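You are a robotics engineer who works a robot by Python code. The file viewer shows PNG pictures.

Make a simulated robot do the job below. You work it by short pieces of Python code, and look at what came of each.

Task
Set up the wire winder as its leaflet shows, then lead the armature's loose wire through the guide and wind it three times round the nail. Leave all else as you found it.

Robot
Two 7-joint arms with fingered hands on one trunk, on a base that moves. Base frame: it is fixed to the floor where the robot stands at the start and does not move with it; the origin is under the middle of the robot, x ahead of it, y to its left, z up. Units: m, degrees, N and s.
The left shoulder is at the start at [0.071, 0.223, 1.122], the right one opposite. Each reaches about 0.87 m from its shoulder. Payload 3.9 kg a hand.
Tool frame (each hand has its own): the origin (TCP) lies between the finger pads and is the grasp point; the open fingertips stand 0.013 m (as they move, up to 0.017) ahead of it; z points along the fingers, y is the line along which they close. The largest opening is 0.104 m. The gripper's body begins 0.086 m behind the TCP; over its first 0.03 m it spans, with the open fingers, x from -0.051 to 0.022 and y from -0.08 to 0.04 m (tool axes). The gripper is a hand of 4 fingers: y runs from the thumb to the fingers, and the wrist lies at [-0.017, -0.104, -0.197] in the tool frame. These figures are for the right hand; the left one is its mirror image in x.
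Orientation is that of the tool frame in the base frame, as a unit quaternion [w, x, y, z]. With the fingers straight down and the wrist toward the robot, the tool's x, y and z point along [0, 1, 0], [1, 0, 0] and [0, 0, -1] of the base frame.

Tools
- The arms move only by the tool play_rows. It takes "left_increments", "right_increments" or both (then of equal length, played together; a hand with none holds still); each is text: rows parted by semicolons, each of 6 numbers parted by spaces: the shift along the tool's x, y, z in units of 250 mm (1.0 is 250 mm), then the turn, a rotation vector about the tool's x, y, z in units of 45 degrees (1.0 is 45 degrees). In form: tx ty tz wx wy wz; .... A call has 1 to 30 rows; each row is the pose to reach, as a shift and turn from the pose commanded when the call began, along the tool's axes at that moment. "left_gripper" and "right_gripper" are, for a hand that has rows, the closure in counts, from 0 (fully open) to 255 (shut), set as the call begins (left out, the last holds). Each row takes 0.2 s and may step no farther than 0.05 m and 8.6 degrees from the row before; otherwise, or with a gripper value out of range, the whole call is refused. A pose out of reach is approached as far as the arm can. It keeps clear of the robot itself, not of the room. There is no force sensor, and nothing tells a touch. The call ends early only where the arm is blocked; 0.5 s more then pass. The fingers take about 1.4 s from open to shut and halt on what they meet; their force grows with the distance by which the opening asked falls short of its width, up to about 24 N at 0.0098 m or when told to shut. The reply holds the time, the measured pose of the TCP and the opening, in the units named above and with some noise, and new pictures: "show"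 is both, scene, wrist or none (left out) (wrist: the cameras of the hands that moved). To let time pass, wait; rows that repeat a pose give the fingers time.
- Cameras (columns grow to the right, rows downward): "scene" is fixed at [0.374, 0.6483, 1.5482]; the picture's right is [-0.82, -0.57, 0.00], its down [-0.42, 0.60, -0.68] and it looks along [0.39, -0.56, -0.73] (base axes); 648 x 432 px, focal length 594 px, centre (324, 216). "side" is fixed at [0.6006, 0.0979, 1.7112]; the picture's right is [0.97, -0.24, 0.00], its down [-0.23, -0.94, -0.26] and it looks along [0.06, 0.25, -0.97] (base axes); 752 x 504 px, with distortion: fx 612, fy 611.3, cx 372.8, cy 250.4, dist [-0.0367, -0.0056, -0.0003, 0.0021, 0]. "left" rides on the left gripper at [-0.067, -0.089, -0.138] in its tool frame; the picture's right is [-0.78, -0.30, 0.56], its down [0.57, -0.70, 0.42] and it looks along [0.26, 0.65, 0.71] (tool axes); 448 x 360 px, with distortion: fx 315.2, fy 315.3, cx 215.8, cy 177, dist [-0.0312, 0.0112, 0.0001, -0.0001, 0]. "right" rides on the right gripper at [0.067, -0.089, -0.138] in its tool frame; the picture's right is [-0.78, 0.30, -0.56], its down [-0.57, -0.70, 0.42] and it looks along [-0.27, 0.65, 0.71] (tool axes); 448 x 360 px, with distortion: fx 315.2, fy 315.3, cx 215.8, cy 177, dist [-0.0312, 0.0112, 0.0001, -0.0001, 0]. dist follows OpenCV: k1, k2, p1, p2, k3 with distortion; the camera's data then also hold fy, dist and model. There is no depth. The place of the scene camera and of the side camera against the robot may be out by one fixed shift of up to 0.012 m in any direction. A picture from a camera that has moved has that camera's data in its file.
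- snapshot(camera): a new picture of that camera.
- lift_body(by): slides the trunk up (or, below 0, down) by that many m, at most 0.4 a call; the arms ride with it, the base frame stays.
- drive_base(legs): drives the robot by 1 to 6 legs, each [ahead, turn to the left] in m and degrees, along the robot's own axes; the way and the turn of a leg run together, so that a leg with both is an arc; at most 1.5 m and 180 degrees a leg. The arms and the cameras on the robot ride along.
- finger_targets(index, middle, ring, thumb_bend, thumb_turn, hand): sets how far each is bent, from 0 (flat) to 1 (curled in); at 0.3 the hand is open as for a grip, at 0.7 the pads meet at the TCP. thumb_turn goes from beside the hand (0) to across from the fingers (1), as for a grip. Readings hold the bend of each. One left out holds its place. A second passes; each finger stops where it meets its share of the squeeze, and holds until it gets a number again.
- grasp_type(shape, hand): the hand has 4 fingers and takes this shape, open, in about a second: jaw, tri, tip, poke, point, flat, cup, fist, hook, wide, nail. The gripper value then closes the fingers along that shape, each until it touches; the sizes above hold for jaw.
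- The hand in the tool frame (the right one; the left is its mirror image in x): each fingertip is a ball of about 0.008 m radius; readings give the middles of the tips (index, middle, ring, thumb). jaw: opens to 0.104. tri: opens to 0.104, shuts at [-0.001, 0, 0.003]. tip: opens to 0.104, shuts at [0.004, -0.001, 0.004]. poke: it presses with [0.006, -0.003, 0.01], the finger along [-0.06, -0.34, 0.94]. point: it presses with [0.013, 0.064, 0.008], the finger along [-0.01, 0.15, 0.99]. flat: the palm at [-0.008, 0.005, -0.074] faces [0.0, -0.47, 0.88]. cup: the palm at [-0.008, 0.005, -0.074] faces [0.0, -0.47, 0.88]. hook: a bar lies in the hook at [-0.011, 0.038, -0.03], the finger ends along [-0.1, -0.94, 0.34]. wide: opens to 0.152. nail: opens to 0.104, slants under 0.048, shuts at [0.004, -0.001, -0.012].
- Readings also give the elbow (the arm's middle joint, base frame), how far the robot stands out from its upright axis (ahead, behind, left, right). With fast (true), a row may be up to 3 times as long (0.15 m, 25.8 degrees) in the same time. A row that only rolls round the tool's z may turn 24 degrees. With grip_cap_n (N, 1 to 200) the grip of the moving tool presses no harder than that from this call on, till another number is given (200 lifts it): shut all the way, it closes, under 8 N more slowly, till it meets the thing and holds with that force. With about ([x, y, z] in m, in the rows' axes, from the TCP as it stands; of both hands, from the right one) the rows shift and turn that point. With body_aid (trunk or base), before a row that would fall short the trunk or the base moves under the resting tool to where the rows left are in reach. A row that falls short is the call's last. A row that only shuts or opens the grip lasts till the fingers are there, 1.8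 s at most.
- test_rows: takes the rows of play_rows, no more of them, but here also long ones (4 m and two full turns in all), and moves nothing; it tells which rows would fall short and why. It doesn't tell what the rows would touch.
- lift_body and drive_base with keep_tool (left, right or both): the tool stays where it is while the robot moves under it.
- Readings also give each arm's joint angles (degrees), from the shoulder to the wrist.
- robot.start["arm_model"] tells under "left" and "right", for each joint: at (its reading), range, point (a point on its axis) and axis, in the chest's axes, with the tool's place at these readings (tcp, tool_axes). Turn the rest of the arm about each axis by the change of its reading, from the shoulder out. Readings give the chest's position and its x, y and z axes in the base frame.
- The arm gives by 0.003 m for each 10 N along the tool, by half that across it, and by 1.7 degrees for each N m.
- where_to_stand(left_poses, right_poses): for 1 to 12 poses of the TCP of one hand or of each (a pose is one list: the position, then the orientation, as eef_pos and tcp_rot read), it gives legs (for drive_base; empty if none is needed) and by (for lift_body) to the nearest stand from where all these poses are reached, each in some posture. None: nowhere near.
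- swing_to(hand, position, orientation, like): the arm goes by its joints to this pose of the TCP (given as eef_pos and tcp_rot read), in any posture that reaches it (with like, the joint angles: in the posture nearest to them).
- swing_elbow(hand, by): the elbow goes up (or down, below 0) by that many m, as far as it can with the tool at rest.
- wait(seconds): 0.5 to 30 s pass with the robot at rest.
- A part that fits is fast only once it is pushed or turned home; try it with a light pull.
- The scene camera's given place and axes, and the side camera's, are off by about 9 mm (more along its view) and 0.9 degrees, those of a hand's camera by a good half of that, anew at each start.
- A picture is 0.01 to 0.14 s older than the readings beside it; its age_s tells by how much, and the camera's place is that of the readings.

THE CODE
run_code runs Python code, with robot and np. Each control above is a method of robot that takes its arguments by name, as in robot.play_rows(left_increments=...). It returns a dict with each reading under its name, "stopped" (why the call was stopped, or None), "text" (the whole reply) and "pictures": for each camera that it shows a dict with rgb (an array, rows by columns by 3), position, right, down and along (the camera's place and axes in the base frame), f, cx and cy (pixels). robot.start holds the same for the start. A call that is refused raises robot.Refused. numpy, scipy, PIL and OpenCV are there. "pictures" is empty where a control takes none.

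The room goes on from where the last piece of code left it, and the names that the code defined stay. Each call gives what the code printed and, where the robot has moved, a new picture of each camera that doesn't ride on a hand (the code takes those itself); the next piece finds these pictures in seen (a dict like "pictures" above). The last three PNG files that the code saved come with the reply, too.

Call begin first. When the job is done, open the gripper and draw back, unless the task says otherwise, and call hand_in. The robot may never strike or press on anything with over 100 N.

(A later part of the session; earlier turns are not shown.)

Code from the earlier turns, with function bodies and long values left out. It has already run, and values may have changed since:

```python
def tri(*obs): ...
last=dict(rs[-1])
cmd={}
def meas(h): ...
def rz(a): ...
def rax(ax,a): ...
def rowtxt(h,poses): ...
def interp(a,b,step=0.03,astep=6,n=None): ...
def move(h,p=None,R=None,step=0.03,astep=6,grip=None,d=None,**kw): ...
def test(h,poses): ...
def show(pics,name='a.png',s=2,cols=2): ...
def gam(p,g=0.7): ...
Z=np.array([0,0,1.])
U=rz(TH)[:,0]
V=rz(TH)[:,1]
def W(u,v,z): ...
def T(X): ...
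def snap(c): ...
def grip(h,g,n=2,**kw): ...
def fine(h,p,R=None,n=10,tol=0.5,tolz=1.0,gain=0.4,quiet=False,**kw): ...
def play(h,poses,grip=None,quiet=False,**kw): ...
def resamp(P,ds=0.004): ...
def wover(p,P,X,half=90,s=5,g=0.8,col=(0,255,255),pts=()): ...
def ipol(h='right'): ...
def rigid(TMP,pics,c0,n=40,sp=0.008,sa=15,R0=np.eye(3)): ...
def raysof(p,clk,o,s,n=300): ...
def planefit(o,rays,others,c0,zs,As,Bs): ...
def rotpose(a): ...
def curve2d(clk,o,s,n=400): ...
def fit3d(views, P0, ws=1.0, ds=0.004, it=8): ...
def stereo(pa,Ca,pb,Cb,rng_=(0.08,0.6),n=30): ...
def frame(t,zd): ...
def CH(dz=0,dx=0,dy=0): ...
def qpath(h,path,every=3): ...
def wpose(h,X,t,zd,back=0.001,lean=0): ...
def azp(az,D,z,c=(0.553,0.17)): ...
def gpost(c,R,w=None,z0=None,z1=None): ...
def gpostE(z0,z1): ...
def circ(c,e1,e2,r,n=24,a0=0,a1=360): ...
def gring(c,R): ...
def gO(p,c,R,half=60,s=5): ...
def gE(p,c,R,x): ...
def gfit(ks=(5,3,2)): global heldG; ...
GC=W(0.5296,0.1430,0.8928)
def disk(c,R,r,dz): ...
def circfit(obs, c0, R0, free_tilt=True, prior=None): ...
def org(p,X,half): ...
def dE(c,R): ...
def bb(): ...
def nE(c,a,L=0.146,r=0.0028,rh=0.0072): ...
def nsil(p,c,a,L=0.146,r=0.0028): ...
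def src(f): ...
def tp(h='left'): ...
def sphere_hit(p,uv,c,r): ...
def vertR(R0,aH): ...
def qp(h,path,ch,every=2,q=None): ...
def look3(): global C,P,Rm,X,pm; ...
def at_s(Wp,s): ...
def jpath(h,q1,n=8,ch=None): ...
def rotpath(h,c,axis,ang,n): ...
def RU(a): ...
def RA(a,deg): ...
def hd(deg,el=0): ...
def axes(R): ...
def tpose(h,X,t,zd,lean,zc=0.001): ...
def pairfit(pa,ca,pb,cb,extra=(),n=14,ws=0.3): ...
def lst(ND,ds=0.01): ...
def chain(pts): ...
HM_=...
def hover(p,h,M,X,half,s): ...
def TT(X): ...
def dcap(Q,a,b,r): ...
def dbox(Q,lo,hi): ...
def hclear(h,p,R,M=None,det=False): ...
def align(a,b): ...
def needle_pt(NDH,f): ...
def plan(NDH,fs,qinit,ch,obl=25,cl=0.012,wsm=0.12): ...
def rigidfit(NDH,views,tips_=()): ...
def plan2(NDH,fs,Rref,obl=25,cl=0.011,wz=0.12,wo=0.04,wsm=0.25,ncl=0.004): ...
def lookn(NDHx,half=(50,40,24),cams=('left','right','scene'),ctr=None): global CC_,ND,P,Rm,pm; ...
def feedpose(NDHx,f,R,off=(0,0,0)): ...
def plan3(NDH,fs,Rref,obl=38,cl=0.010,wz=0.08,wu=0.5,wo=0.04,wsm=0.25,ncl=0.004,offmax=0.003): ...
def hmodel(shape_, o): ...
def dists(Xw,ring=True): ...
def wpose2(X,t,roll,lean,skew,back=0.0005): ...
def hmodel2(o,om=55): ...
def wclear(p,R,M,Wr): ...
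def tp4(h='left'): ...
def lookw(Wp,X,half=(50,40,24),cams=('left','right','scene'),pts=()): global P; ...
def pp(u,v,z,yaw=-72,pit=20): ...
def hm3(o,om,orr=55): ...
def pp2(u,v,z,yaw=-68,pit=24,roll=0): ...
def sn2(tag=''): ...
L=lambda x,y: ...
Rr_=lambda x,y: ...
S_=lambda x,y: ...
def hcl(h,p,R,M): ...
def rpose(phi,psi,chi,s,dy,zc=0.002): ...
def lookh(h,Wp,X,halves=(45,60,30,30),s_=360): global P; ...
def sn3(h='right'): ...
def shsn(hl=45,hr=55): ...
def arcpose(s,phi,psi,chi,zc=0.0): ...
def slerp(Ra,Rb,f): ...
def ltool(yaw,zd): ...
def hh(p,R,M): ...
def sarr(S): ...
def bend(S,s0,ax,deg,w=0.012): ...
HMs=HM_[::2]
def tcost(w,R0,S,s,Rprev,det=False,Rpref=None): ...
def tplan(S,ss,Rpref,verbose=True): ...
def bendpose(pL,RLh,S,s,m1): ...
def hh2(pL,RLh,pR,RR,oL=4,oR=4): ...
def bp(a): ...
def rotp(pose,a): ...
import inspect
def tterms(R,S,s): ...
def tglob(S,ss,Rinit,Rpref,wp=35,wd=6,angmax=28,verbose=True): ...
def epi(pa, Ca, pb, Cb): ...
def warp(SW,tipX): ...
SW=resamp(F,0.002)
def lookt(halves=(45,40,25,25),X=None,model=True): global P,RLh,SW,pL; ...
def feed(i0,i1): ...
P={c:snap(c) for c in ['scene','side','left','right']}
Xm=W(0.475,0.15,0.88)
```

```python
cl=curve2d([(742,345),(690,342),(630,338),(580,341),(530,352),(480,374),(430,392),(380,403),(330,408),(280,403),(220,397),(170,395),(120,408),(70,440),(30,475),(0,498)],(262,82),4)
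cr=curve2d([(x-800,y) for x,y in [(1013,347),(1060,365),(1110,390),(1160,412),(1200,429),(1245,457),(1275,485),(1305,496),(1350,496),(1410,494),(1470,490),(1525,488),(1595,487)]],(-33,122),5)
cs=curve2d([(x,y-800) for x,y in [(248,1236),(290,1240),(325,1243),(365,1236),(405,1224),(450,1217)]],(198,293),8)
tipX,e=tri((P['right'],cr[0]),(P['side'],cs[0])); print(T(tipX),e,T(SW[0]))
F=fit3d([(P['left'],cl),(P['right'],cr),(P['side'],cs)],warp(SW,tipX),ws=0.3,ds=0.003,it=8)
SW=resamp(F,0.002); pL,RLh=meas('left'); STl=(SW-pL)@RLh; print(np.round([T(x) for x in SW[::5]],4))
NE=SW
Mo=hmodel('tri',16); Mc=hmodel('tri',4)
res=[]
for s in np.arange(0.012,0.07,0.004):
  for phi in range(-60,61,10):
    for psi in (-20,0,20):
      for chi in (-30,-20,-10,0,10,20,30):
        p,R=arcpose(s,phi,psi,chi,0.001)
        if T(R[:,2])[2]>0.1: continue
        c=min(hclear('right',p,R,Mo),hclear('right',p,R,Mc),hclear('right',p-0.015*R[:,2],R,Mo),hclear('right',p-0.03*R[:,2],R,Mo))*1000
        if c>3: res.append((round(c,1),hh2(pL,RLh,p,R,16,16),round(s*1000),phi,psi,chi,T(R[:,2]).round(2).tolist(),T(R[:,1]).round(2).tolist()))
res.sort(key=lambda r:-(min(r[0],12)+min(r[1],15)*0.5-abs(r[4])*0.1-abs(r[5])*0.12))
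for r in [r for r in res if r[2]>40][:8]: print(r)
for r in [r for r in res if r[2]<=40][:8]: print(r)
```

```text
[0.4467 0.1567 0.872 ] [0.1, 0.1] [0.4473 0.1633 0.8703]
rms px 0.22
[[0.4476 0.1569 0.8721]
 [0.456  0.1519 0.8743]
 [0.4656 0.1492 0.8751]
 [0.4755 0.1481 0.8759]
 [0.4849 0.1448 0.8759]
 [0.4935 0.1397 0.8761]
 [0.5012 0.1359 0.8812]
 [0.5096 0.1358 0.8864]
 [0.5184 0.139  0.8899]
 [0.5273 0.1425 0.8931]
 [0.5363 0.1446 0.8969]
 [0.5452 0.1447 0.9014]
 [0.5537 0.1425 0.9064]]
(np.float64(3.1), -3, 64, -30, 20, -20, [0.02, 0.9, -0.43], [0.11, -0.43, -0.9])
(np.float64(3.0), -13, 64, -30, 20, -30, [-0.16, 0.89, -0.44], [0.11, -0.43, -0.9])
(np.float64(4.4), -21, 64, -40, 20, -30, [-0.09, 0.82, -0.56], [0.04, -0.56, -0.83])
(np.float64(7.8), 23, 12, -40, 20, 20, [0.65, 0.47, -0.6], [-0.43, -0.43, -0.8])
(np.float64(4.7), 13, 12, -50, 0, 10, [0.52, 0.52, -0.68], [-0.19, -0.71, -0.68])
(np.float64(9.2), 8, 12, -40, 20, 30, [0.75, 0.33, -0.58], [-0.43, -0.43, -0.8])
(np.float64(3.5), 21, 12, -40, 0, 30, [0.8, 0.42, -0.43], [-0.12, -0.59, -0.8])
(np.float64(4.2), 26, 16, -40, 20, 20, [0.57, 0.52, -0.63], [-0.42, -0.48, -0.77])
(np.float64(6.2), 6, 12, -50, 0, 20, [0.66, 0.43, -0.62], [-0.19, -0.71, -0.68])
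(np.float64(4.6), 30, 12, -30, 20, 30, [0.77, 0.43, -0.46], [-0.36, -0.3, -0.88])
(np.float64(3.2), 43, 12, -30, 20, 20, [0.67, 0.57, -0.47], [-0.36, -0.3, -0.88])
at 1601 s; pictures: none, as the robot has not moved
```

```python
def catchs(h,Wr,ss_,pO=None,RO=None,zc=0.001,cmin=4):
    res=[]
    for s in ss_:
        Xa=at_s(Wr,max(s-0.011,0))[0]; Xb=at_s(Wr,s+0.011)[0]; Xc=at_s(Wr,s)[0]; t_=(Xb-Xa)/np.linalg.norm(Xb-Xa)
        f1=-Z+(Z@t_)*t_; f1/=np.linalg.norm(f1); f2=np.cross(t_,f1)
        for sg in (1,-1):
          for phi in range(-80,81,10):
            z=np.cos(np.radians(phi))*f1+np.sin(np.radians(phi))*f2; x=sg*t_
            for psi in (-15,0,15):
              for chi in (-30,-20,-10,0,10,20,30):
                R=np.stack([x,np.cross(z,x),z],1)@rax((0,0,1),psi)@rax((0,1,0),chi); p=Xc-R@np.array([0,0,zc])
                c=min(hclear(h,p,R,Mo),hclear(h,p-0.025*R[:,2],R,Mo))*1000
                if c<cmin: continue
                hh=99 if pO is None else (hh2(pO,RO,p,R,16,16) if h=='right' else hh2(p,R,pO,RO,16,16))
                res.append(dict(sc=min(c,12)+min(hh,15)*0.5-abs(psi)*0.15-abs(chi)*0.15,c=round(c,1),hh=hh,s=round(s*1000),sg=sg,phi=phi,psi=psi,chi=chi,p=p,R=R))
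    res.sort(key=lambda r:-r['sc']); return res
def prc(r): print({k:(round(float(v),1)) for k,v in r.items() if k not in 'pR' or k in('phi','psi')},T(r['p']),'y',T(r['R'][:,1]).round(2),'z',T(r['R'][:,2]).round(2))
for a in (0,-12,-22):
    Rx=RA(Z,a); p2=GC+Rx@(pL-GC); R2=Rx@RLh; W2=GC+(SW-GC)@Rx.T
    print(a,hclear('left',p2,R2,Mc,True))
    res=catchs('right',W2,[0.016,0.02,0.024],p2,R2)
    for sg in (1,-1):
        for r in [r for r in res if r['sg']==sg and r['R'][:,2]@V>0][:2]: prc(r)
```

```text
0 {'arm': 4, 'post': 28, 'nail': 13, 'plate': 69, 'guide': 10}
{'sc': 3.1, 'c': 4.4, 'hh': 11.0, 's': 16.0, 'sg': 1.0, 'phi': 50.0, 'psi': 15.0, 'chi': 30.0} [0.4609 0.1494 0.8755] y [-0.34 -0.55 -0.76] z [ 0.68  0.41 -0.6 ]
{'sc': 1.8, 'c': 6.0, 'hh': 2.0, 's': 16.0, 'sg': 1.0, 'phi': 40.0, 'psi': 15.0, 'chi': 20.0} [0.461  0.1494 0.8757] y [-0.39 -0.66 -0.64] z [ 0.54  0.41 -0.74]
{'sc': 14.2, 'c': 11.2, 'hh': 16.0, 's': 16.0, 'sg': -1.0, 'phi': 20.0, 'psi': 0.0, 'chi': -30.0} [0.4609 0.1497 0.8757] y [0.22 0.91 0.34] z [ 0.64  0.13 -0.76]
{'sc': 10.3, 'c': 7.3, 'hh': 26.0, 's': 16.0, 'sg': -1.0, 'phi': 30.0, 'psi': 0.0, 'chi': -30.0} [0.4609 0.1496 0.8756] y [0.19 0.85 0.5 ] z [ 0.67  0.26 -0.69]
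-12 {'arm': 4, 'post': 28, 'nail': 15, 'plate': 69, 'guide': 9}
{'sc': 12.7, 'c': 10.4, 'hh': 24.0, 's': 16.0, 'sg': 1.0, 'phi': 50.0, 'psi': 15.0, 'chi': 20.0} [0.4638 0.1634 0.8756] y [-0.45 -0.47 -0.76] z [ 0.66  0.4  -0.63]
{'sc': 11.3, 'c': 8.3, 'hh': 20.0, 's': 16.0, 'sg': 1.0, 'phi': 50.0, 'psi': 0.0, 'chi': 30.0} [0.4637 0.1635 0.8754] y [-0.23 -0.61 -0.76] z [ 0.8   0.33 -0.5 ]
{'sc': 16.5, 'c': 16.0, 'hh': 19.0, 's': 16.0, 'sg': -1.0, 'phi': 20.0, 'psi': 0.0, 'chi': -20.0} [0.4639 0.1637 0.8758] y [0.41 0.85 0.34] z [ 0.53  0.08 -0.84]
{'sc': 16.4, 'c': 11.9, 'hh': 26.0, 's': 16.0, 'sg': -1.0, 'phi': 30.0, 'psi': 0.0, 'chi': -20.0} [0.4639 0.1636 0.8757] y [0.36 0.79 0.5 ] z [ 0.59  0.22 -0.77]
-22 {'arm': 7, 'post': 29, 'nail': 10, 'plate': 69, 'guide': 8}
{'sc': 17.3, 'c': 11.3, 'hh': 21.0, 's': 16.0, 'sg': 1.0, 'phi': 50.0, 'psi': 0.0, 'chi': 10.0} [0.4684 0.1744 0.8755] y [-0.33 -0.56 -0.76] z [ 0.65  0.45 -0.61]
{'sc': 16.5, 'c': 12.6, 'hh': 26.0, 's': 16.0, 'sg': 1.0, 'phi': 50.0, 'psi': 0.0, 'chi': 20.0} [0.4683 0.1745 0.8755] y [-0.33 -0.56 -0.76] z [ 0.76  0.32 -0.57]
{'sc': 16.5, 'c': 22.8, 'hh': 26.0, 's': 16.0, 'sg': -1.0, 'phi': 30.0, 'psi': 0.0, 'chi': -20.0} [0.4684 0.1747 0.8757] y [0.49 0.72 0.5 ] z [ 0.62  0.11 -0.77]
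{'sc': 16.5, 'c': 19.1, 'hh': 32.0, 's': 16.0, 'sg': -1.0, 'phi': 40.0, 'psi': 0.0, 'chi': -20.0} [0.4684 0.1746 0.8756] y [0.42 0.65 0.64] z [ 0.7   0.22 -0.68]
at 1601 s; pictures: none, as the robot has not moved
```

```python
a=-16
Rx=RA(Z,a); p2=GC+Rx@(pL-GC); R2=Rx@RLh; W2=GC+(SW-GC)@Rx.T
print(hclear('left',p2,R2,Mc,True)); test('left',interp(cmd['left'],(p2,R2),0.01,4))
res=catchs('right',W2,[0.017],p2,R2)
cands=[r for r in res if r['sg']==-1 and r['psi']==0][:14]
for r in cands:
    prc(r); 
    pre=(r['p']-0.04*r['R'][:,2],r['R']); 
    path=interp(cmd['right'],(W(0.40,0.02,0.97),slerp(cmd['right'][1],r['R'],0.5)),0.04,8)
    path+=interp(path[-1],pre,0.04,8)+[(r['p'],r['R']),(r['p']-0.035*U,r['R']),(r['p']-0.07*U,r['R'])]
    t_=robot.test_rows(right_increments=rowtxt('right',path)); print('   ',len(path),t_['text'].split('\n')[0][:200])
```

```text
{'arm': 5, 'post': 28, 'nail': 13, 'plate': 69, 'guide': 8}
every row is in reach
left fingertips at the last pose, as now bent (base frame): [[0.528, 0.214, 0.901], [0.541, 0.224, 0.91], [0.527, 0.231, 0.978], [0.532, 0.221, 0.905]]
{'sc': 16.5, 'c': 17.6, 'hh': 18.0, 's': 17.0, 'sg': -1.0, 'phi': 20.0, 'psi': 0.0, 'chi': -20.0} [0.4664 0.1678 0.8758] y [0.45 0.83 0.34] z [ 0.53  0.06 -0.85]
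    12 every row is in reach
{'sc': 16.5, 'c': 14.6, 'hh': 25.0, 's': 17.0, 'sg': -1.0, 'phi': 30.0, 'psi': 0.0, 'chi': -20.0} [0.4664 0.1677 0.8758] y [0.4  0.77 0.5 ] z [ 0.6   0.19 -0.78]
    11 every row is in reach
{'sc': 15.6, 'c': 11.1, 'hh': 32.0, 's': 17.0, 'sg': -1.0, 'phi': 40.0, 'psi': 0.0, 'chi': -20.0} [0.4663 0.1675 0.8757] y [0.34 0.69 0.64] z [ 0.66  0.31 -0.68]
    11 every row is in reach
{'sc': 15.0, 'c': 21.8, 'hh': 17.0, 's': 17.0, 'sg': -1.0, 'phi': 20.0, 'psi': 0.0, 'chi': -30.0} [0.4663 0.1679 0.8757] y [0.45 0.83 0.34] z [ 0.65 -0.04 -0.76]
    12 every row is in reach
{'sc': 15.0, 'c': 20.3, 'hh': 27.0, 's': 17.0, 'sg': -1.0, 'phi': 30.0, 'psi': 0.0, 'chi': -30.0} [0.4662 0.1678 0.8757] y [0.4  0.77 0.5 ] z [ 0.71  0.08 -0.7 ]
    12 every row is in reach
{'sc': 15.0, 'c': 18.9, 'hh': 36.0, 's': 17.0, 'sg': -1.0, 'phi': 40.0, 'psi': 0.0, 'chi': -30.0} [0.4662 0.1677 0.8756] y [0.34 0.69 0.64] z [ 0.77  0.19 -0.61]
    12 every row is in reach
{'sc': 15.0, 'c': 16.5, 'hh': 41.0, 's': 17.0, 'sg': -1.0, 'phi': 50.0, 'psi': 0.0, 'chi': -30.0} [0.4661 0.1676 0.8755] y [0.26 0.59 0.76] z [ 0.81  0.29 -0.51]
    11 every row is in reach
{'sc': 15.0, 'c': 15.0, 'hh': 47.0, 's': 17.0, 'sg': -1.0, 'phi': 60.0, 'psi': 0.0, 'chi': -30.0} [0.4661 0.1675 0.8754] y [0.18 0.47 0.86] z [ 0.85  0.37 -0.38]
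    11 right hand would fall short: row 9, 10 (row 9: the arm would meet the robot's body; short by 0.02 m and 0.0 degrees; the last pose is in reach with the trunk moved by -0.1 m; with body_aid the robot l
{'sc': 12.5, 'c': 9.5, 'hh': 54.0, 's': 17.0, 'sg': -1.0, 'phi': 70.0, 'psi': 0.0, 'chi': -30.0} [0.4661 0.1674 0.8752] y [0.1  0.34 0.94] z [ 0.87  0.43 -0.25]
    11 right hand would fall short: row 8, 9, 10, 11 (row 8: the arm would meet the robot's body; short by 0.015 m and 2.0 degrees; the last pose is in reach with the trunk moved by -0.15 m; with body_aid th
{'sc': 12.3, 'c': 7.8, 'hh': 37.0, 's': 17.0, 'sg': -1.0, 'phi': 50.0, 'psi': 0.0, 'chi': -20.0} [0.4662 0.1674 0.8755] y [0.26 0.59 0.76] z [ 0.71  0.42 -0.57]
    11 every row is in reach
{'sc': 11.0, 'c': 20.4, 'hh': 4.0, 's': 17.0, 'sg': -1.0, 'phi': 10.0, 'psi': 0.0, 'chi': -20.0} [0.4665 0.1679 0.8759] y [0.49 0.86 0.17] z [ 0.45 -0.08 -0.89]
    12 every row is in reach
{'sc': 10.6, 'c': 6.1, 'hh': 44.0, 's': 17.0, 'sg': -1.0, 'phi': 60.0, 'psi': 0.0, 'chi': -20.0} [0.4662 0.1674 0.8754] y [0.18 0.47 0.86] z [ 0.75  0.5  -0.43]
    11 every row is in reach
{'sc': 8.8, 'c': 4.3, 'hh': 50.0, 's': 17.0, 'sg': -1.0, 'phi': 70.0, 'psi': 0.0, 'chi': -20.0} [0.4662 0.1673 0.8753] y [0.1  0.34 0.94] z [ 0.77  0.57 -0.29]
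    11 right hand would fall short: row 8, 9, 10, 11 (row 8: the arm would meet the robot's body; short by 0.006 m and 1.0 degrees; the last pose is in reach with the trunk moved by -0.05 m; with body_aid th
{'sc': 8.0, 'c': 23.7, 'hh': 1.0, 's': 17.0, 'sg': -1.0, 'phi': 10.0, 'psi': 0.0, 'chi': -30.0} [0.4664 0.168  0.8758] y [0.49 0.86 0.17] z [ 0.58 -0.17 -0.8 ]
    12 every row is in reach
at 1601 s; pictures: scene, side
```

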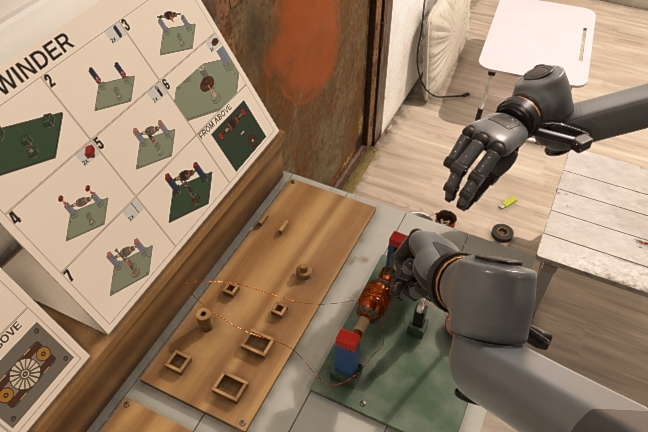

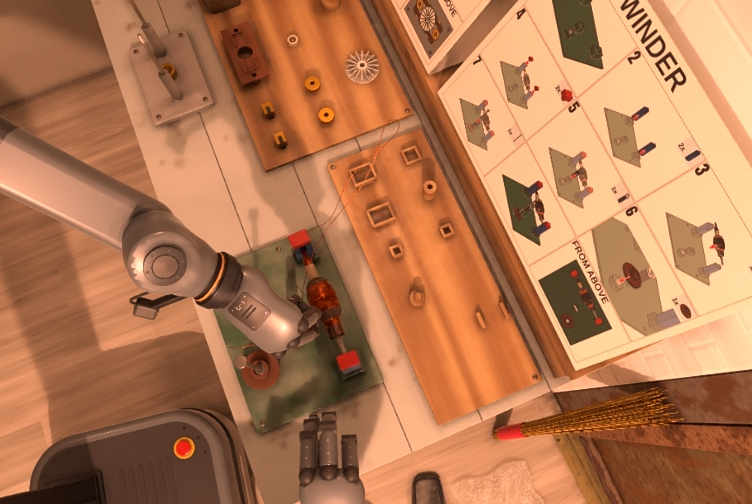

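```python
L0c=cmd['left']
play('left',[(GC+RA(Z,b)@(L0c[0]-GC)+0.0005*Z*b/a,RA(Z,b)@L0c[1]) for b in np.linspace(0,a,7)[1:]])
pL,RLh=meas('left'); SW=pL+STl@RLh.T
r=cands[1]; pre=(r['p']-0.06*r['R'][:,2]-0.01*U,r['R'])
path=interp(cmd['right'],(W(0.43,-0.02,0.96),cmd['right'][1]),0.02,5)
path+=interp(path[-1],(W(0.385,0.05,0.945),slerp(cmd['right'][1],r['R'],0.8)),0.02,5)
path+=interp(path[-1],(W(0.39,0.13,0.925),r['R']),0.02,5)
path+=interp(path[-1],pre,0.02,5)
print([round(hclear('right',p,R,hmodel('tri',22))*1000) for p,R in path]); print([hh2(pL,RLh,p,R,4,22) for p,R in path]); test('right',path)
pathR=path
```

```text
left uvz [0.5547 0.1401 0.9071] err mm [ 0.1  0.3 -0.2] deg [-0.1  0.   0.1] w 0.0
[80, 86, 87, 91, 97, 106, 98, 91, 83, 77, 72, 69, 67, 58, 52, 50, 51, 53, 45, 39, 34]
[73, 78, 85, 94, 103, 113, 107, 102, 98, 95, 94, 94, 95, 89, 83, 76, 62, 49, 37, 26, 15]
every row is in reach
right fingertips at the last pose, as now bent (base frame): [[0.396, 0.239, 0.925], [0.41, 0.229, 0.932], [0.385, 0.183, 0.972], [0.39, 0.203, 0.91]]
at 1602 s; pictures: scene, side
```

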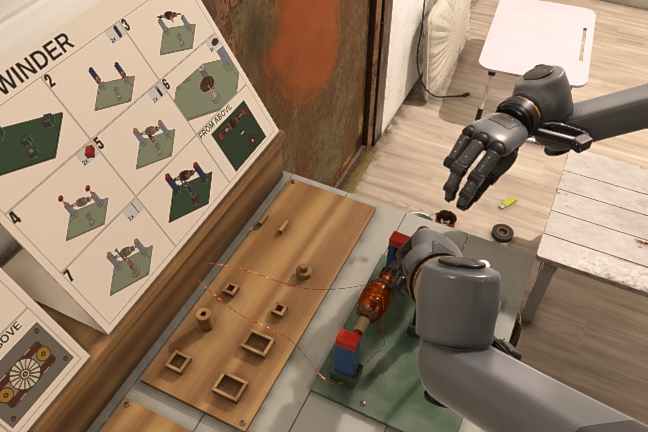

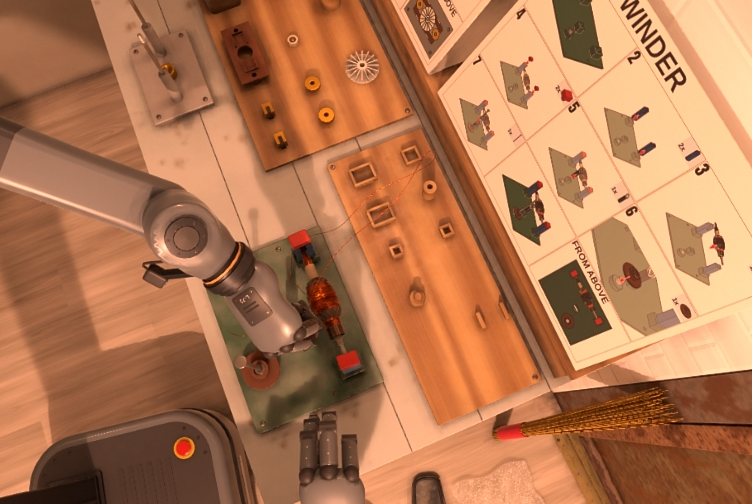

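```python
path=interp(cmd['right'],(W(0.43,-0.02,0.96),cmd['right'][1]),0.02,5)
path+=interp(path[-1],(W(0.39,0.05,0.93),slerp(cmd['right'][1],r['R'],0.8)),0.02,5)
path+=interp(path[-1],(W(0.395,0.13,0.90),r['R']),0.02,5)
path+=interp(path[-1],(W(0.42,0.16,0.90),r['R']),0.02,5)
print([round(hclear('right',p,R,hmodel('tri',22))*1000) for p,R in path]); print([hh2(pL,RLh,p,R,4,22) for p,R in path])
t_=test('right',path)
if 'every' in t_['text']:
    play('right',path); grip('right',212); print(tp('right'),last['right_joint angles'])
    lookh('right',SW[::2],SW[8],(60,60,40,40))
```

```text
[80, 86, 87, 91, 97, 106, 98, 90, 82, 75, 70, 66, 64, 55, 50, 49, 47, 48, 40, 37]
[73, 78, 85, 94, 103, 113, 107, 101, 96, 93, 91, 90, 91, 86, 81, 77, 67, 56, 40, 26]
every row is in reach
right fingertips at the last pose, as now bent (base frame): [[0.395, 0.242, 0.903], [0.409, 0.233, 0.91], [0.384, 0.186, 0.95], [0.389, 0.206, 0.887]]
right uvz [0.4213 0.1646 0.8988] err mm [ 1.3  4.6 -1.2] deg [0.2 0.1 0.3] w 0.0214
[[8.0, 16.5, 4.5], [-11.4, 15.8, 3.2], [0.4, -15.4, 1.0]] [41.0, 12.4, -90.2, 88.4, 142.0, 41.5, -112.3]
origin (346, 108) s 6.0; origin (146, 207) s 6.0; origin (423, 303) s 9.0; origin (198, 295) s 9.0;
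at 1610 s; pictures: scene, side, a.png
```

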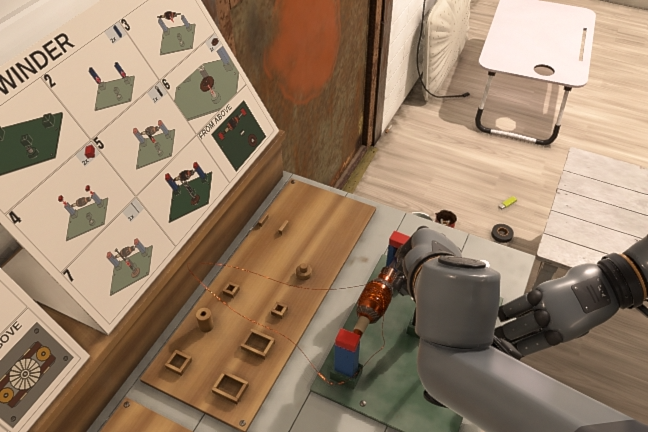

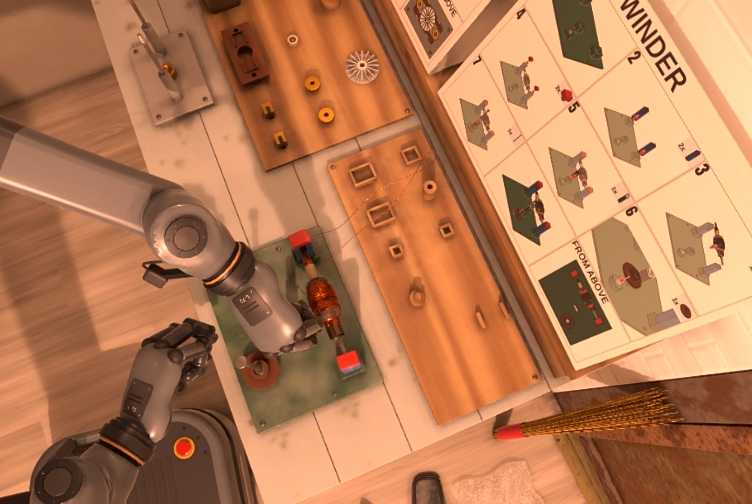

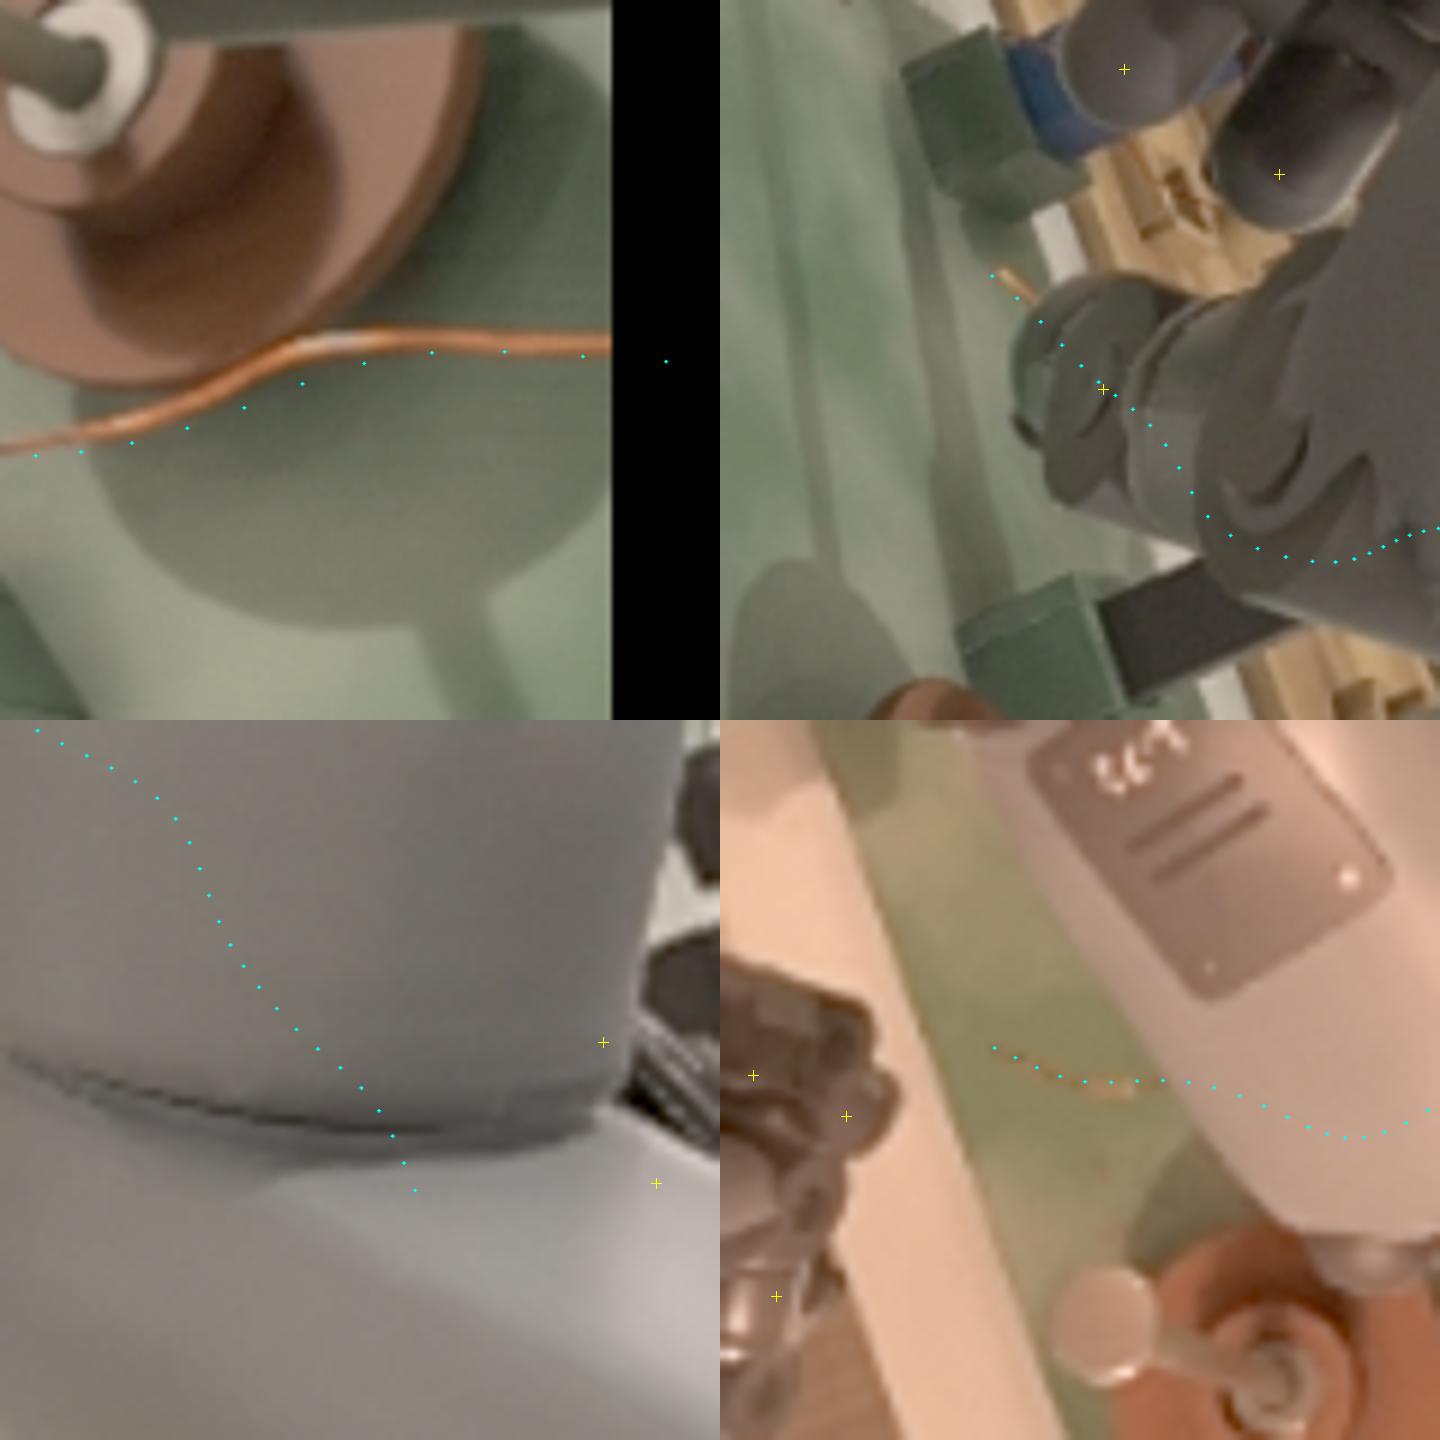

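```python
SW=SW-0.0008*V+0.0003*Z
def cpose(Wr,s,sg,phi,psi,chi,zc):
    Xa=at_s(Wr,max(s-0.011,0))[0]; Xb=at_s(Wr,s+0.011)[0]; Xc=at_s(Wr,s)[0]; t_=(Xb-Xa)/np.linalg.norm(Xb-Xa)
    f1=-Z+(Z@t_)*t_; f1/=np.linalg.norm(f1); f2=np.cross(t_,f1)
    z=np.cos(np.radians(phi))*f1+np.sin(np.radians(phi))*f2; x=sg*t_
    R=np.stack([x,np.cross(z,x),z],1)@rax((0,0,1),psi)@rax((0,1,0),chi); return Xc-R@np.array([0,0,zc]),R
for phi,chi in [(30,-20),(30,-12),(35,-12),(28,-10),(35,-15)]:
    p,R=cpose(SW,0.018,-1,phi,0,chi,0.001); print(phi,chi,hclear('right',p,R,Mo,True),hh2(pL,RLh,p,R,4,16),hh2(pL,RLh,p-0.018*R[:,2],R,4,16))
pc,Rc=cpose(SW,0.018,-1,32,0,-13,0.001)
offR=cmd['right'][0]-meas('right')[0]
path=interp(cmd['right'],(pc-0.018*Rc[:,2]+offR,Rc),0.008,3)
print([round(hclear('right',p-offR,R,Mo)*1000) for p,R in path],[hh2(pL,RLh,p-offR,R,4,16) for p,R in path],[round(wclear(p-offR,R,Mo*[-1,1,1,1],SW)*1000) for p,R in path])
```

```text
30 -20 {'arm': 81, 'post': 107, 'nail': 12, 'plate': 19, 'guide': 39} 24 24
30 -12 {'arm': 81, 'post': 104, 'nail': 2, 'plate': 19, 'guide': 39} 14 15
35 -12 {'arm': 81, 'post': 108, 'nail': 3, 'plate': 18, 'guide': 39} 19 20
28 -10 {'arm': 80, 'post': 102, 'nail': -2, 'plate': 19, 'guide': 39} 10 11
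35 -15 {'arm': 81, 'post': 108, 'nail': 6, 'plate': 18, 'guide': 39} 22 23
[33, 27, 20, 14, 7] [27, 27, 27, 24, 18] [28, 23, 19, 15, 13]
at 1610 s; pictures: none, as the robot has not moved
```

```python
out=[]
for phi in range(10,71,5):
  for psi in range(-35,36,5):
    for chi in (-14,-10,-5,0):
        p,R=cpose(SW,0.016,-1,phi,psi,chi,0.001)
        c=hclear('right',p,R,Mo)*1000
        if c<5: continue
        hh=hh2(pL,RLh,p,R,4,16); tl=R.T@at_s(SW,0.016)[1]
        out.append((min(c,11)+min(hh,15)*.5-abs(psi)*0.1-abs(np.degrees(np.arcsin(tl[2])))*0.5,round(c),hh,phi,psi,chi,tl.round(2).tolist(),T(R[:,1]).round(2).tolist(),T(R[:,2]).round(2).tolist()))
out.sort(reverse=True)
for o in out[:10]: print(o[1:])
```

```text
(10, 20, 30, 0, -14, [0.96, -0.01, -0.28], [0.41, 0.77, 0.5], [0.53, 0.24, -0.81])
(10, 21, 30, -5, -14, [0.96, 0.08, -0.28], [0.33, 0.81, 0.49], [0.54, 0.26, -0.8])
(10, 23, 30, -10, -14, [0.95, 0.16, -0.28], [0.26, 0.84, 0.47], [0.55, 0.28, -0.79])
(10, 25, 30, -15, -14, [0.93, 0.25, -0.27], [0.18, 0.87, 0.45], [0.55, 0.29, -0.78])
(9, 15, 25, 0, -14, [0.96, -0.01, -0.28], [0.44, 0.8, 0.42], [0.5, 0.18, -0.85])
(11, 27, 30, -20, -14, [0.9, 0.33, -0.27], [0.09, 0.9, 0.43], [0.55, 0.31, -0.77])
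(9, 18, 30, 5, -14, [0.96, -0.1, -0.28], [0.48, 0.72, 0.5], [0.52, 0.23, -0.82])
(10, 28, 30, -25, -14, [0.87, 0.41, -0.26], [0.01, 0.91, 0.41], [0.56, 0.33, -0.76])
(9, 17, 25, -5, -14, [0.96, 0.07, -0.28], [0.36, 0.84, 0.41], [0.51, 0.19, -0.84])
(9, 27, 35, -10, -14, [0.95, 0.17, -0.28], [0.22, 0.81, 0.54], [0.58, 0.34, -0.74])
at 1610 s; pictures: none, as the robot has not moved
```

```python
pc,Rc=cpose(SW,0.017,-1,30,-12,-15,0.0005)
print(hclear('right',pc,Rc,Mo,True),hh2(pL,RLh,pc,Rc,4,16))
move('right',pc-0.018*Rc[:,2]+offR,Rc,step=0.008,astep=3)
offR=cmd['right'][0]-meas('right')[0]
move('right',pc+offR,Rc,step=0.005); fine('right',pc,Rc)
lookh('right',SW[::2],SW[8],(60,45,40,30))
```

```text
{'arm': 84, 'post': 109, 'nail': 9, 'plate': 19, 'guide': 43} 23
right uvz [0.4539 0.1595 0.8901] err mm [-0.9  1.6  0.4] deg [-0.3  0.1 -0. ] w 0.0192
right uvz [0.467  0.1656 0.8738] err mm [ 0.7  1.6 -1.1] deg [-0.3  0.1 -0. ] w 0.0192
right uvz [0.4645 0.1662 0.8753] off [-1.   0.5  0. ] [ 0.25  0.23 -0.18] w 0.0192 it 9
Traceback (most recent call last):
  File "code420", line 6, in <module>
    lookh('right',SW[::2],SW[8],(60,45,40,30))
    ~~~~~^^^^^^^^^^^^^^^^^^^^^^^^^^^^^^^^^^^^^
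  File "code335", line 4, in lookh
    P={c:snap(c) for c in ['scene','side','left','right']}
         ~~~~^^^
  File "code15", line 7, in snap
    def snap(c): return cal(snap0(c))
                        ~~~^^^^^^^^^^
  File "code13", line 9, in cal
    R=Rc(p); R2=Rot.from_rotvec(d[3:]).as_matrix().T@R
TypeError: 'numpy.ndarray' object is not callable
at 1618 s; pictures: scene, side
```

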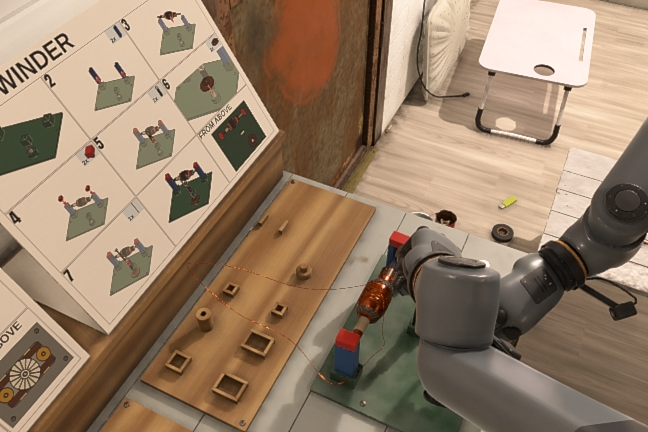

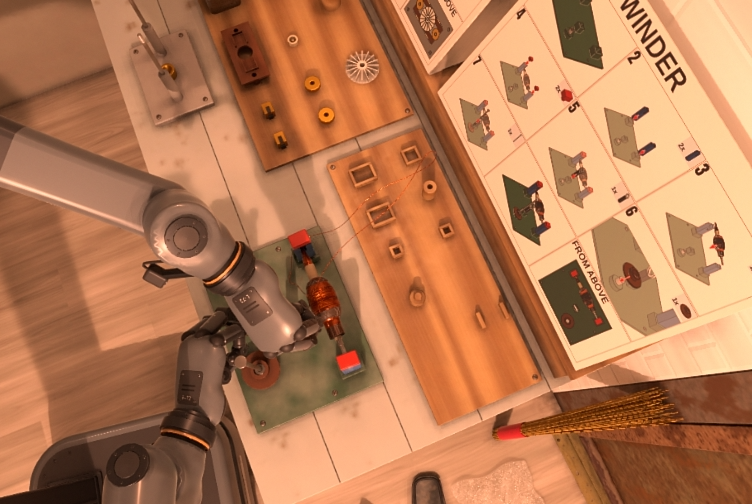

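```python
Rk=Rc
import linecache
import ast
def restore(name):
    for k in sorted([k for k in linecache.cache if k.startswith('code')],key=lambda s:-int(s[4:])):
        src=''.join(linecache.cache[k][2])
        try: tr=ast.parse(src)
        except: continue
        for n in tr.body:
            if isinstance(n,ast.FunctionDef) and n.name==name:
                s_=ast.get_source_segment(src,n); exec(s_,globals()); print(k,s_); return
restore('Rc')
# which of my functions have been overwritten by data?
defs=set()
for k in list(linecache.cache):
    if k.startswith('code'):
        try: defs|={n.name for n in ast.parse(''.join(linecache.cache[k][2])).body if isinstance(n,ast.FunctionDef)}
        except: pass
print([n for n in defs if not callable(globals().get(n))]); print(sorted(defs))
lookh('right',SW[::2],SW[8],(60,45,40,30))
```

```text
code2 def Rc(p):
    M=np.array([p['right'],p['down'],p['along']],float)
    u,s,vt=np.linalg.svd(M); return u@vt
['cs', 'hh', 'f', 'pk']
['BA', 'CH', 'K', 'R2q', 'RA', 'RU', 'Rc', 'T', 'TT', 'W', 'YP', 'aim', 'align', 'arcpose', 'armE', 'armpts', 'armshow', 'at_s', 'axes', 'axview', 'azp', 'bb', 'bend', 'bendpose', 'box', 'bp', 'cal', 'capB', 'capE', 'capE2', 'capO', 'catchs', 'chain', 'chan', 'chest', 'circ', 'circfit', 'clear', 'cornerfit', 'cp', 'cpose', 'crop', 'crops', 'cs', 'curve2d', 'dE', 'dbox', 'dcap', 'descend', 'disk', 'dists', 'down', 'efit', 'epi', 'err', 'f', 'feed', 'feedpose', 'fine', 'fit3d', 'fk', 'flip', 'fproj', 'frame', 'fromhand', 'ft', 'gE', 'gO', 'gam', 'gfit', 'gpost', 'gpostE', 'gray', 'gring', 'grip', 'guarded', 'h2', 'hcl', 'hclear', 'hd', 'hh', 'hh2', 'hm3', 'hmodel', 'hmodel2', 'hover', 'ik', 'ikbest', 'ikfix', 'ikm', 'interp', 'ipol', 'jaxes', 'jpath', 'lmoff', 'look', 'look3', 'lookh', 'lookn', 'lookt',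 'lookw', 'lows', 'lst', 'ltool', 'mark', 'match', 'meas', 'move', 'nE', 'needle_pt', 'nsil', 'onplane', 'onz', 'opx', 'org', 'ortho', 'orthoR', 'over', 'pairfit', 'pinch', 'pk', 'place', 'plan', 'plan2', 'plan3', 'planefit', 'play', 'postE', 'postE_up', 'postat', 'posttop', 'pp', 'pp2', 'prc', 'press', 'proj', 'push', 'px', 'q2R', 'qp', 'qpath', 'rax', 'ray', 'raysof', 'rect', 'refit', 'resamp', 'restore', 'ridge', 'rigid', 'rigidfit', 'rim', 'rotp', 'rotpath', 'rotpose', 'rowtxt', 'rpose', 'rz', 'samp', 'sarr', 'shape', 'shift', 'shot', 'show', 'shsn', 'slerp', 'smooth_curve', 'sn2', 'sn3', 'snake', 'snap', 'sock', 'sphere_hit', 'src', 'st', 'stereo', 'swing', 'sync', 'tcost', 'test', 'tglob', 'tilt', 'tips', 'tohand', 'tp', 'tp4', 'tplan', 'tpose', 'tri', 'tterms', 'upd', 'upray', 'upview', 'vertR', 'vis', 'warp', 'wclear', 'wlen', 'wover', 'wpose', 'wpose2']
origin (344, 106) s 6.0; origin (177, 198) s 8.0; origin (423, 303) s 9.0; origin (208, 305) s 12.0;
at 1618 s; pictures: a.png
```

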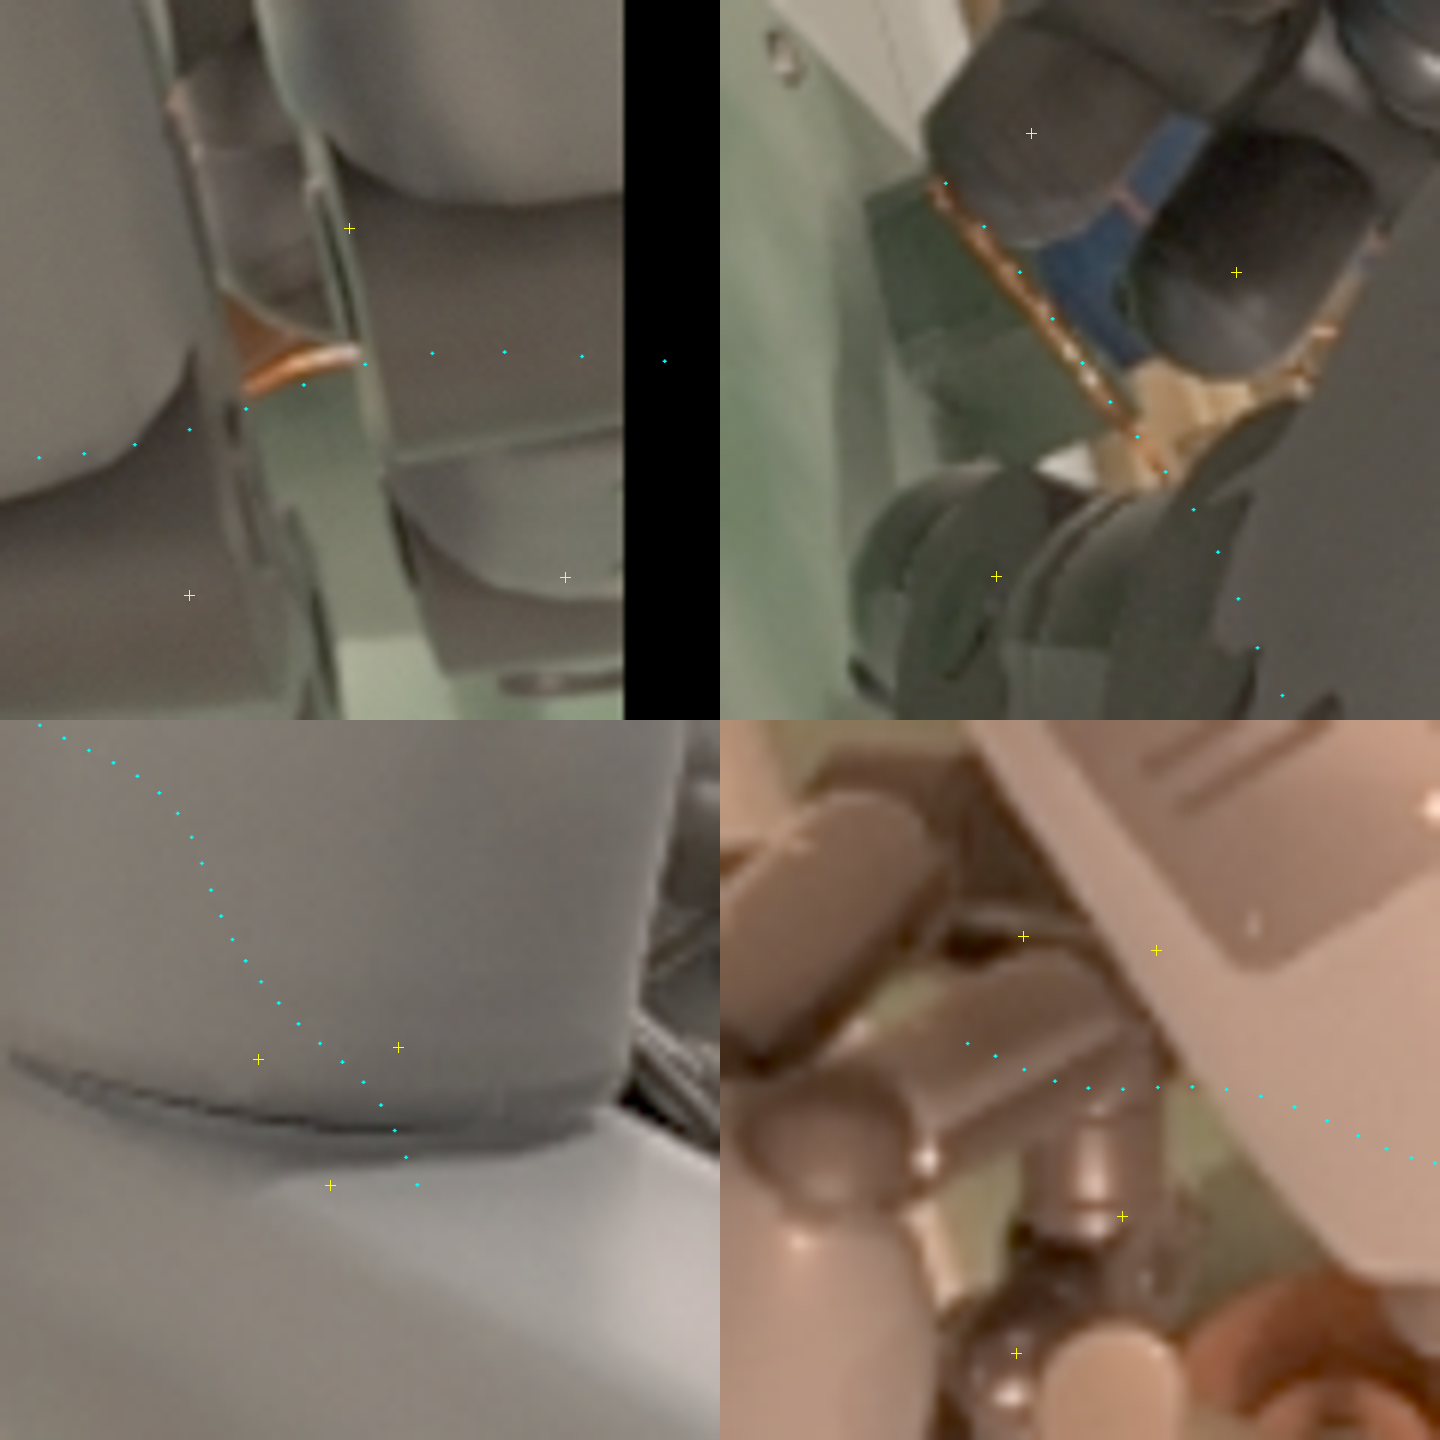

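```python
pR_,RR_=meas('right'); print(np.round((SW[:18:2]-pR_)@RR_*1000,1).tolist())
SN=[]
for g in (230,242,255):
    grip('right',g,2); sn3(); print(g,tp('right'))
shsn(110,55)
```

```text
[[14.9, 5.2, -0.5], [11.1, 3.9, -0.7], [7.4, 2.4, -0.7], [3.6, 1.0, -0.3], [-0.1, -0.1, 0.6], [-3.8, -0.6, 1.9], [-7.6, -0.9, 3.4], [-11.3, -1.2, 4.7], [-15.1, -1.8, 5.9]]
230 [[7.5, 12.3, 4.1], [-10.9, 12.1, 3.8], [0.1, -10.0, 1.3]]
242 [[7.4, 8.9, 4.1], [-10.8, 9.3, 2.9], [0.2, -7.6, 2.0]]
255 [[6.3, 2.2, 4.1], [-10.9, 1.5, 4.3], [-0.8, -2.7, 4.1]]
origin (293, 55) s 2.0; origin (293, 55) s 2.0; origin (293, 55) s 2.0; origin (167, 187) s 4.0; origin (167, 187) s 4.0; origin (167, 187) s 4.0;
at 1622 s; pictures: scene, side, a.png
```

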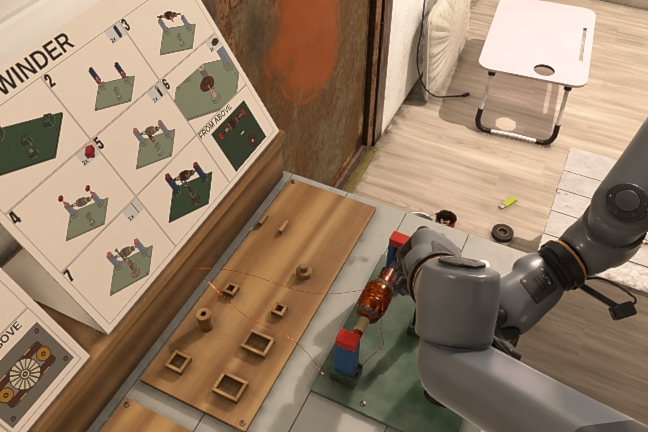

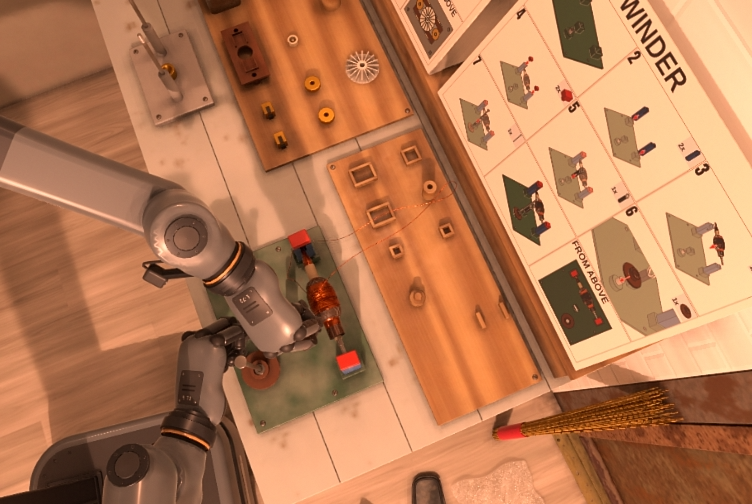

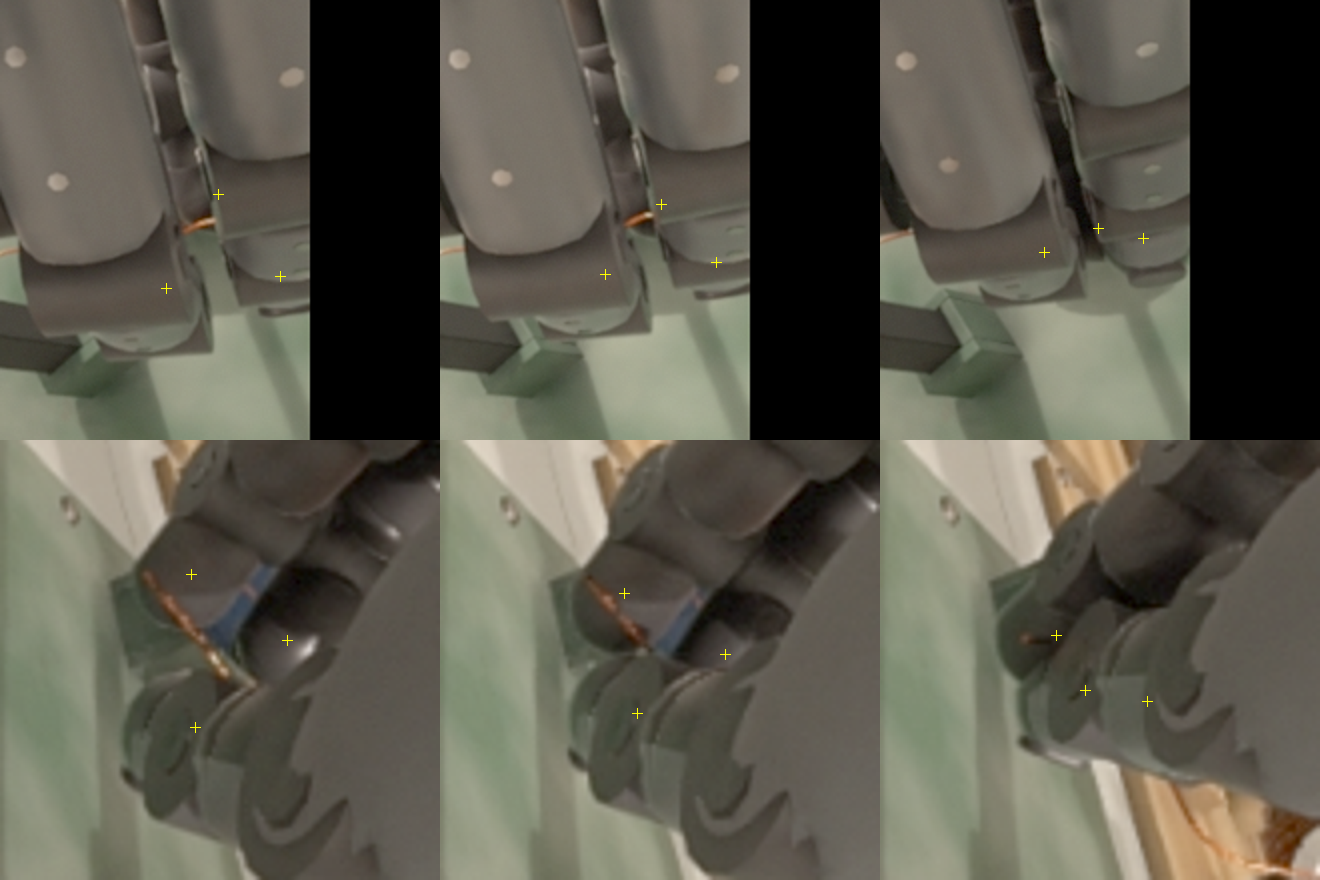

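```python
def lookg(hl=110,hs=60):
    global P
    P={c:snap(c) for c in ['scene','side','left','right']}
    show([gam(P['left'],0.6),gam(P['right'],0.6)],'a.png',2,2)
lookg(); print(tp('left'),tp('right'))
```

```text
[[-6.9, 5.8, 5.5], [11.3, -2.0, 3.4], [0.0, -1.9, 2.6]] [[6.3, 2.2, 4.1], [-10.9, 1.5, 4.3], [-0.8, -2.7, 4.1]]
at 1624 s; pictures: a.png
```

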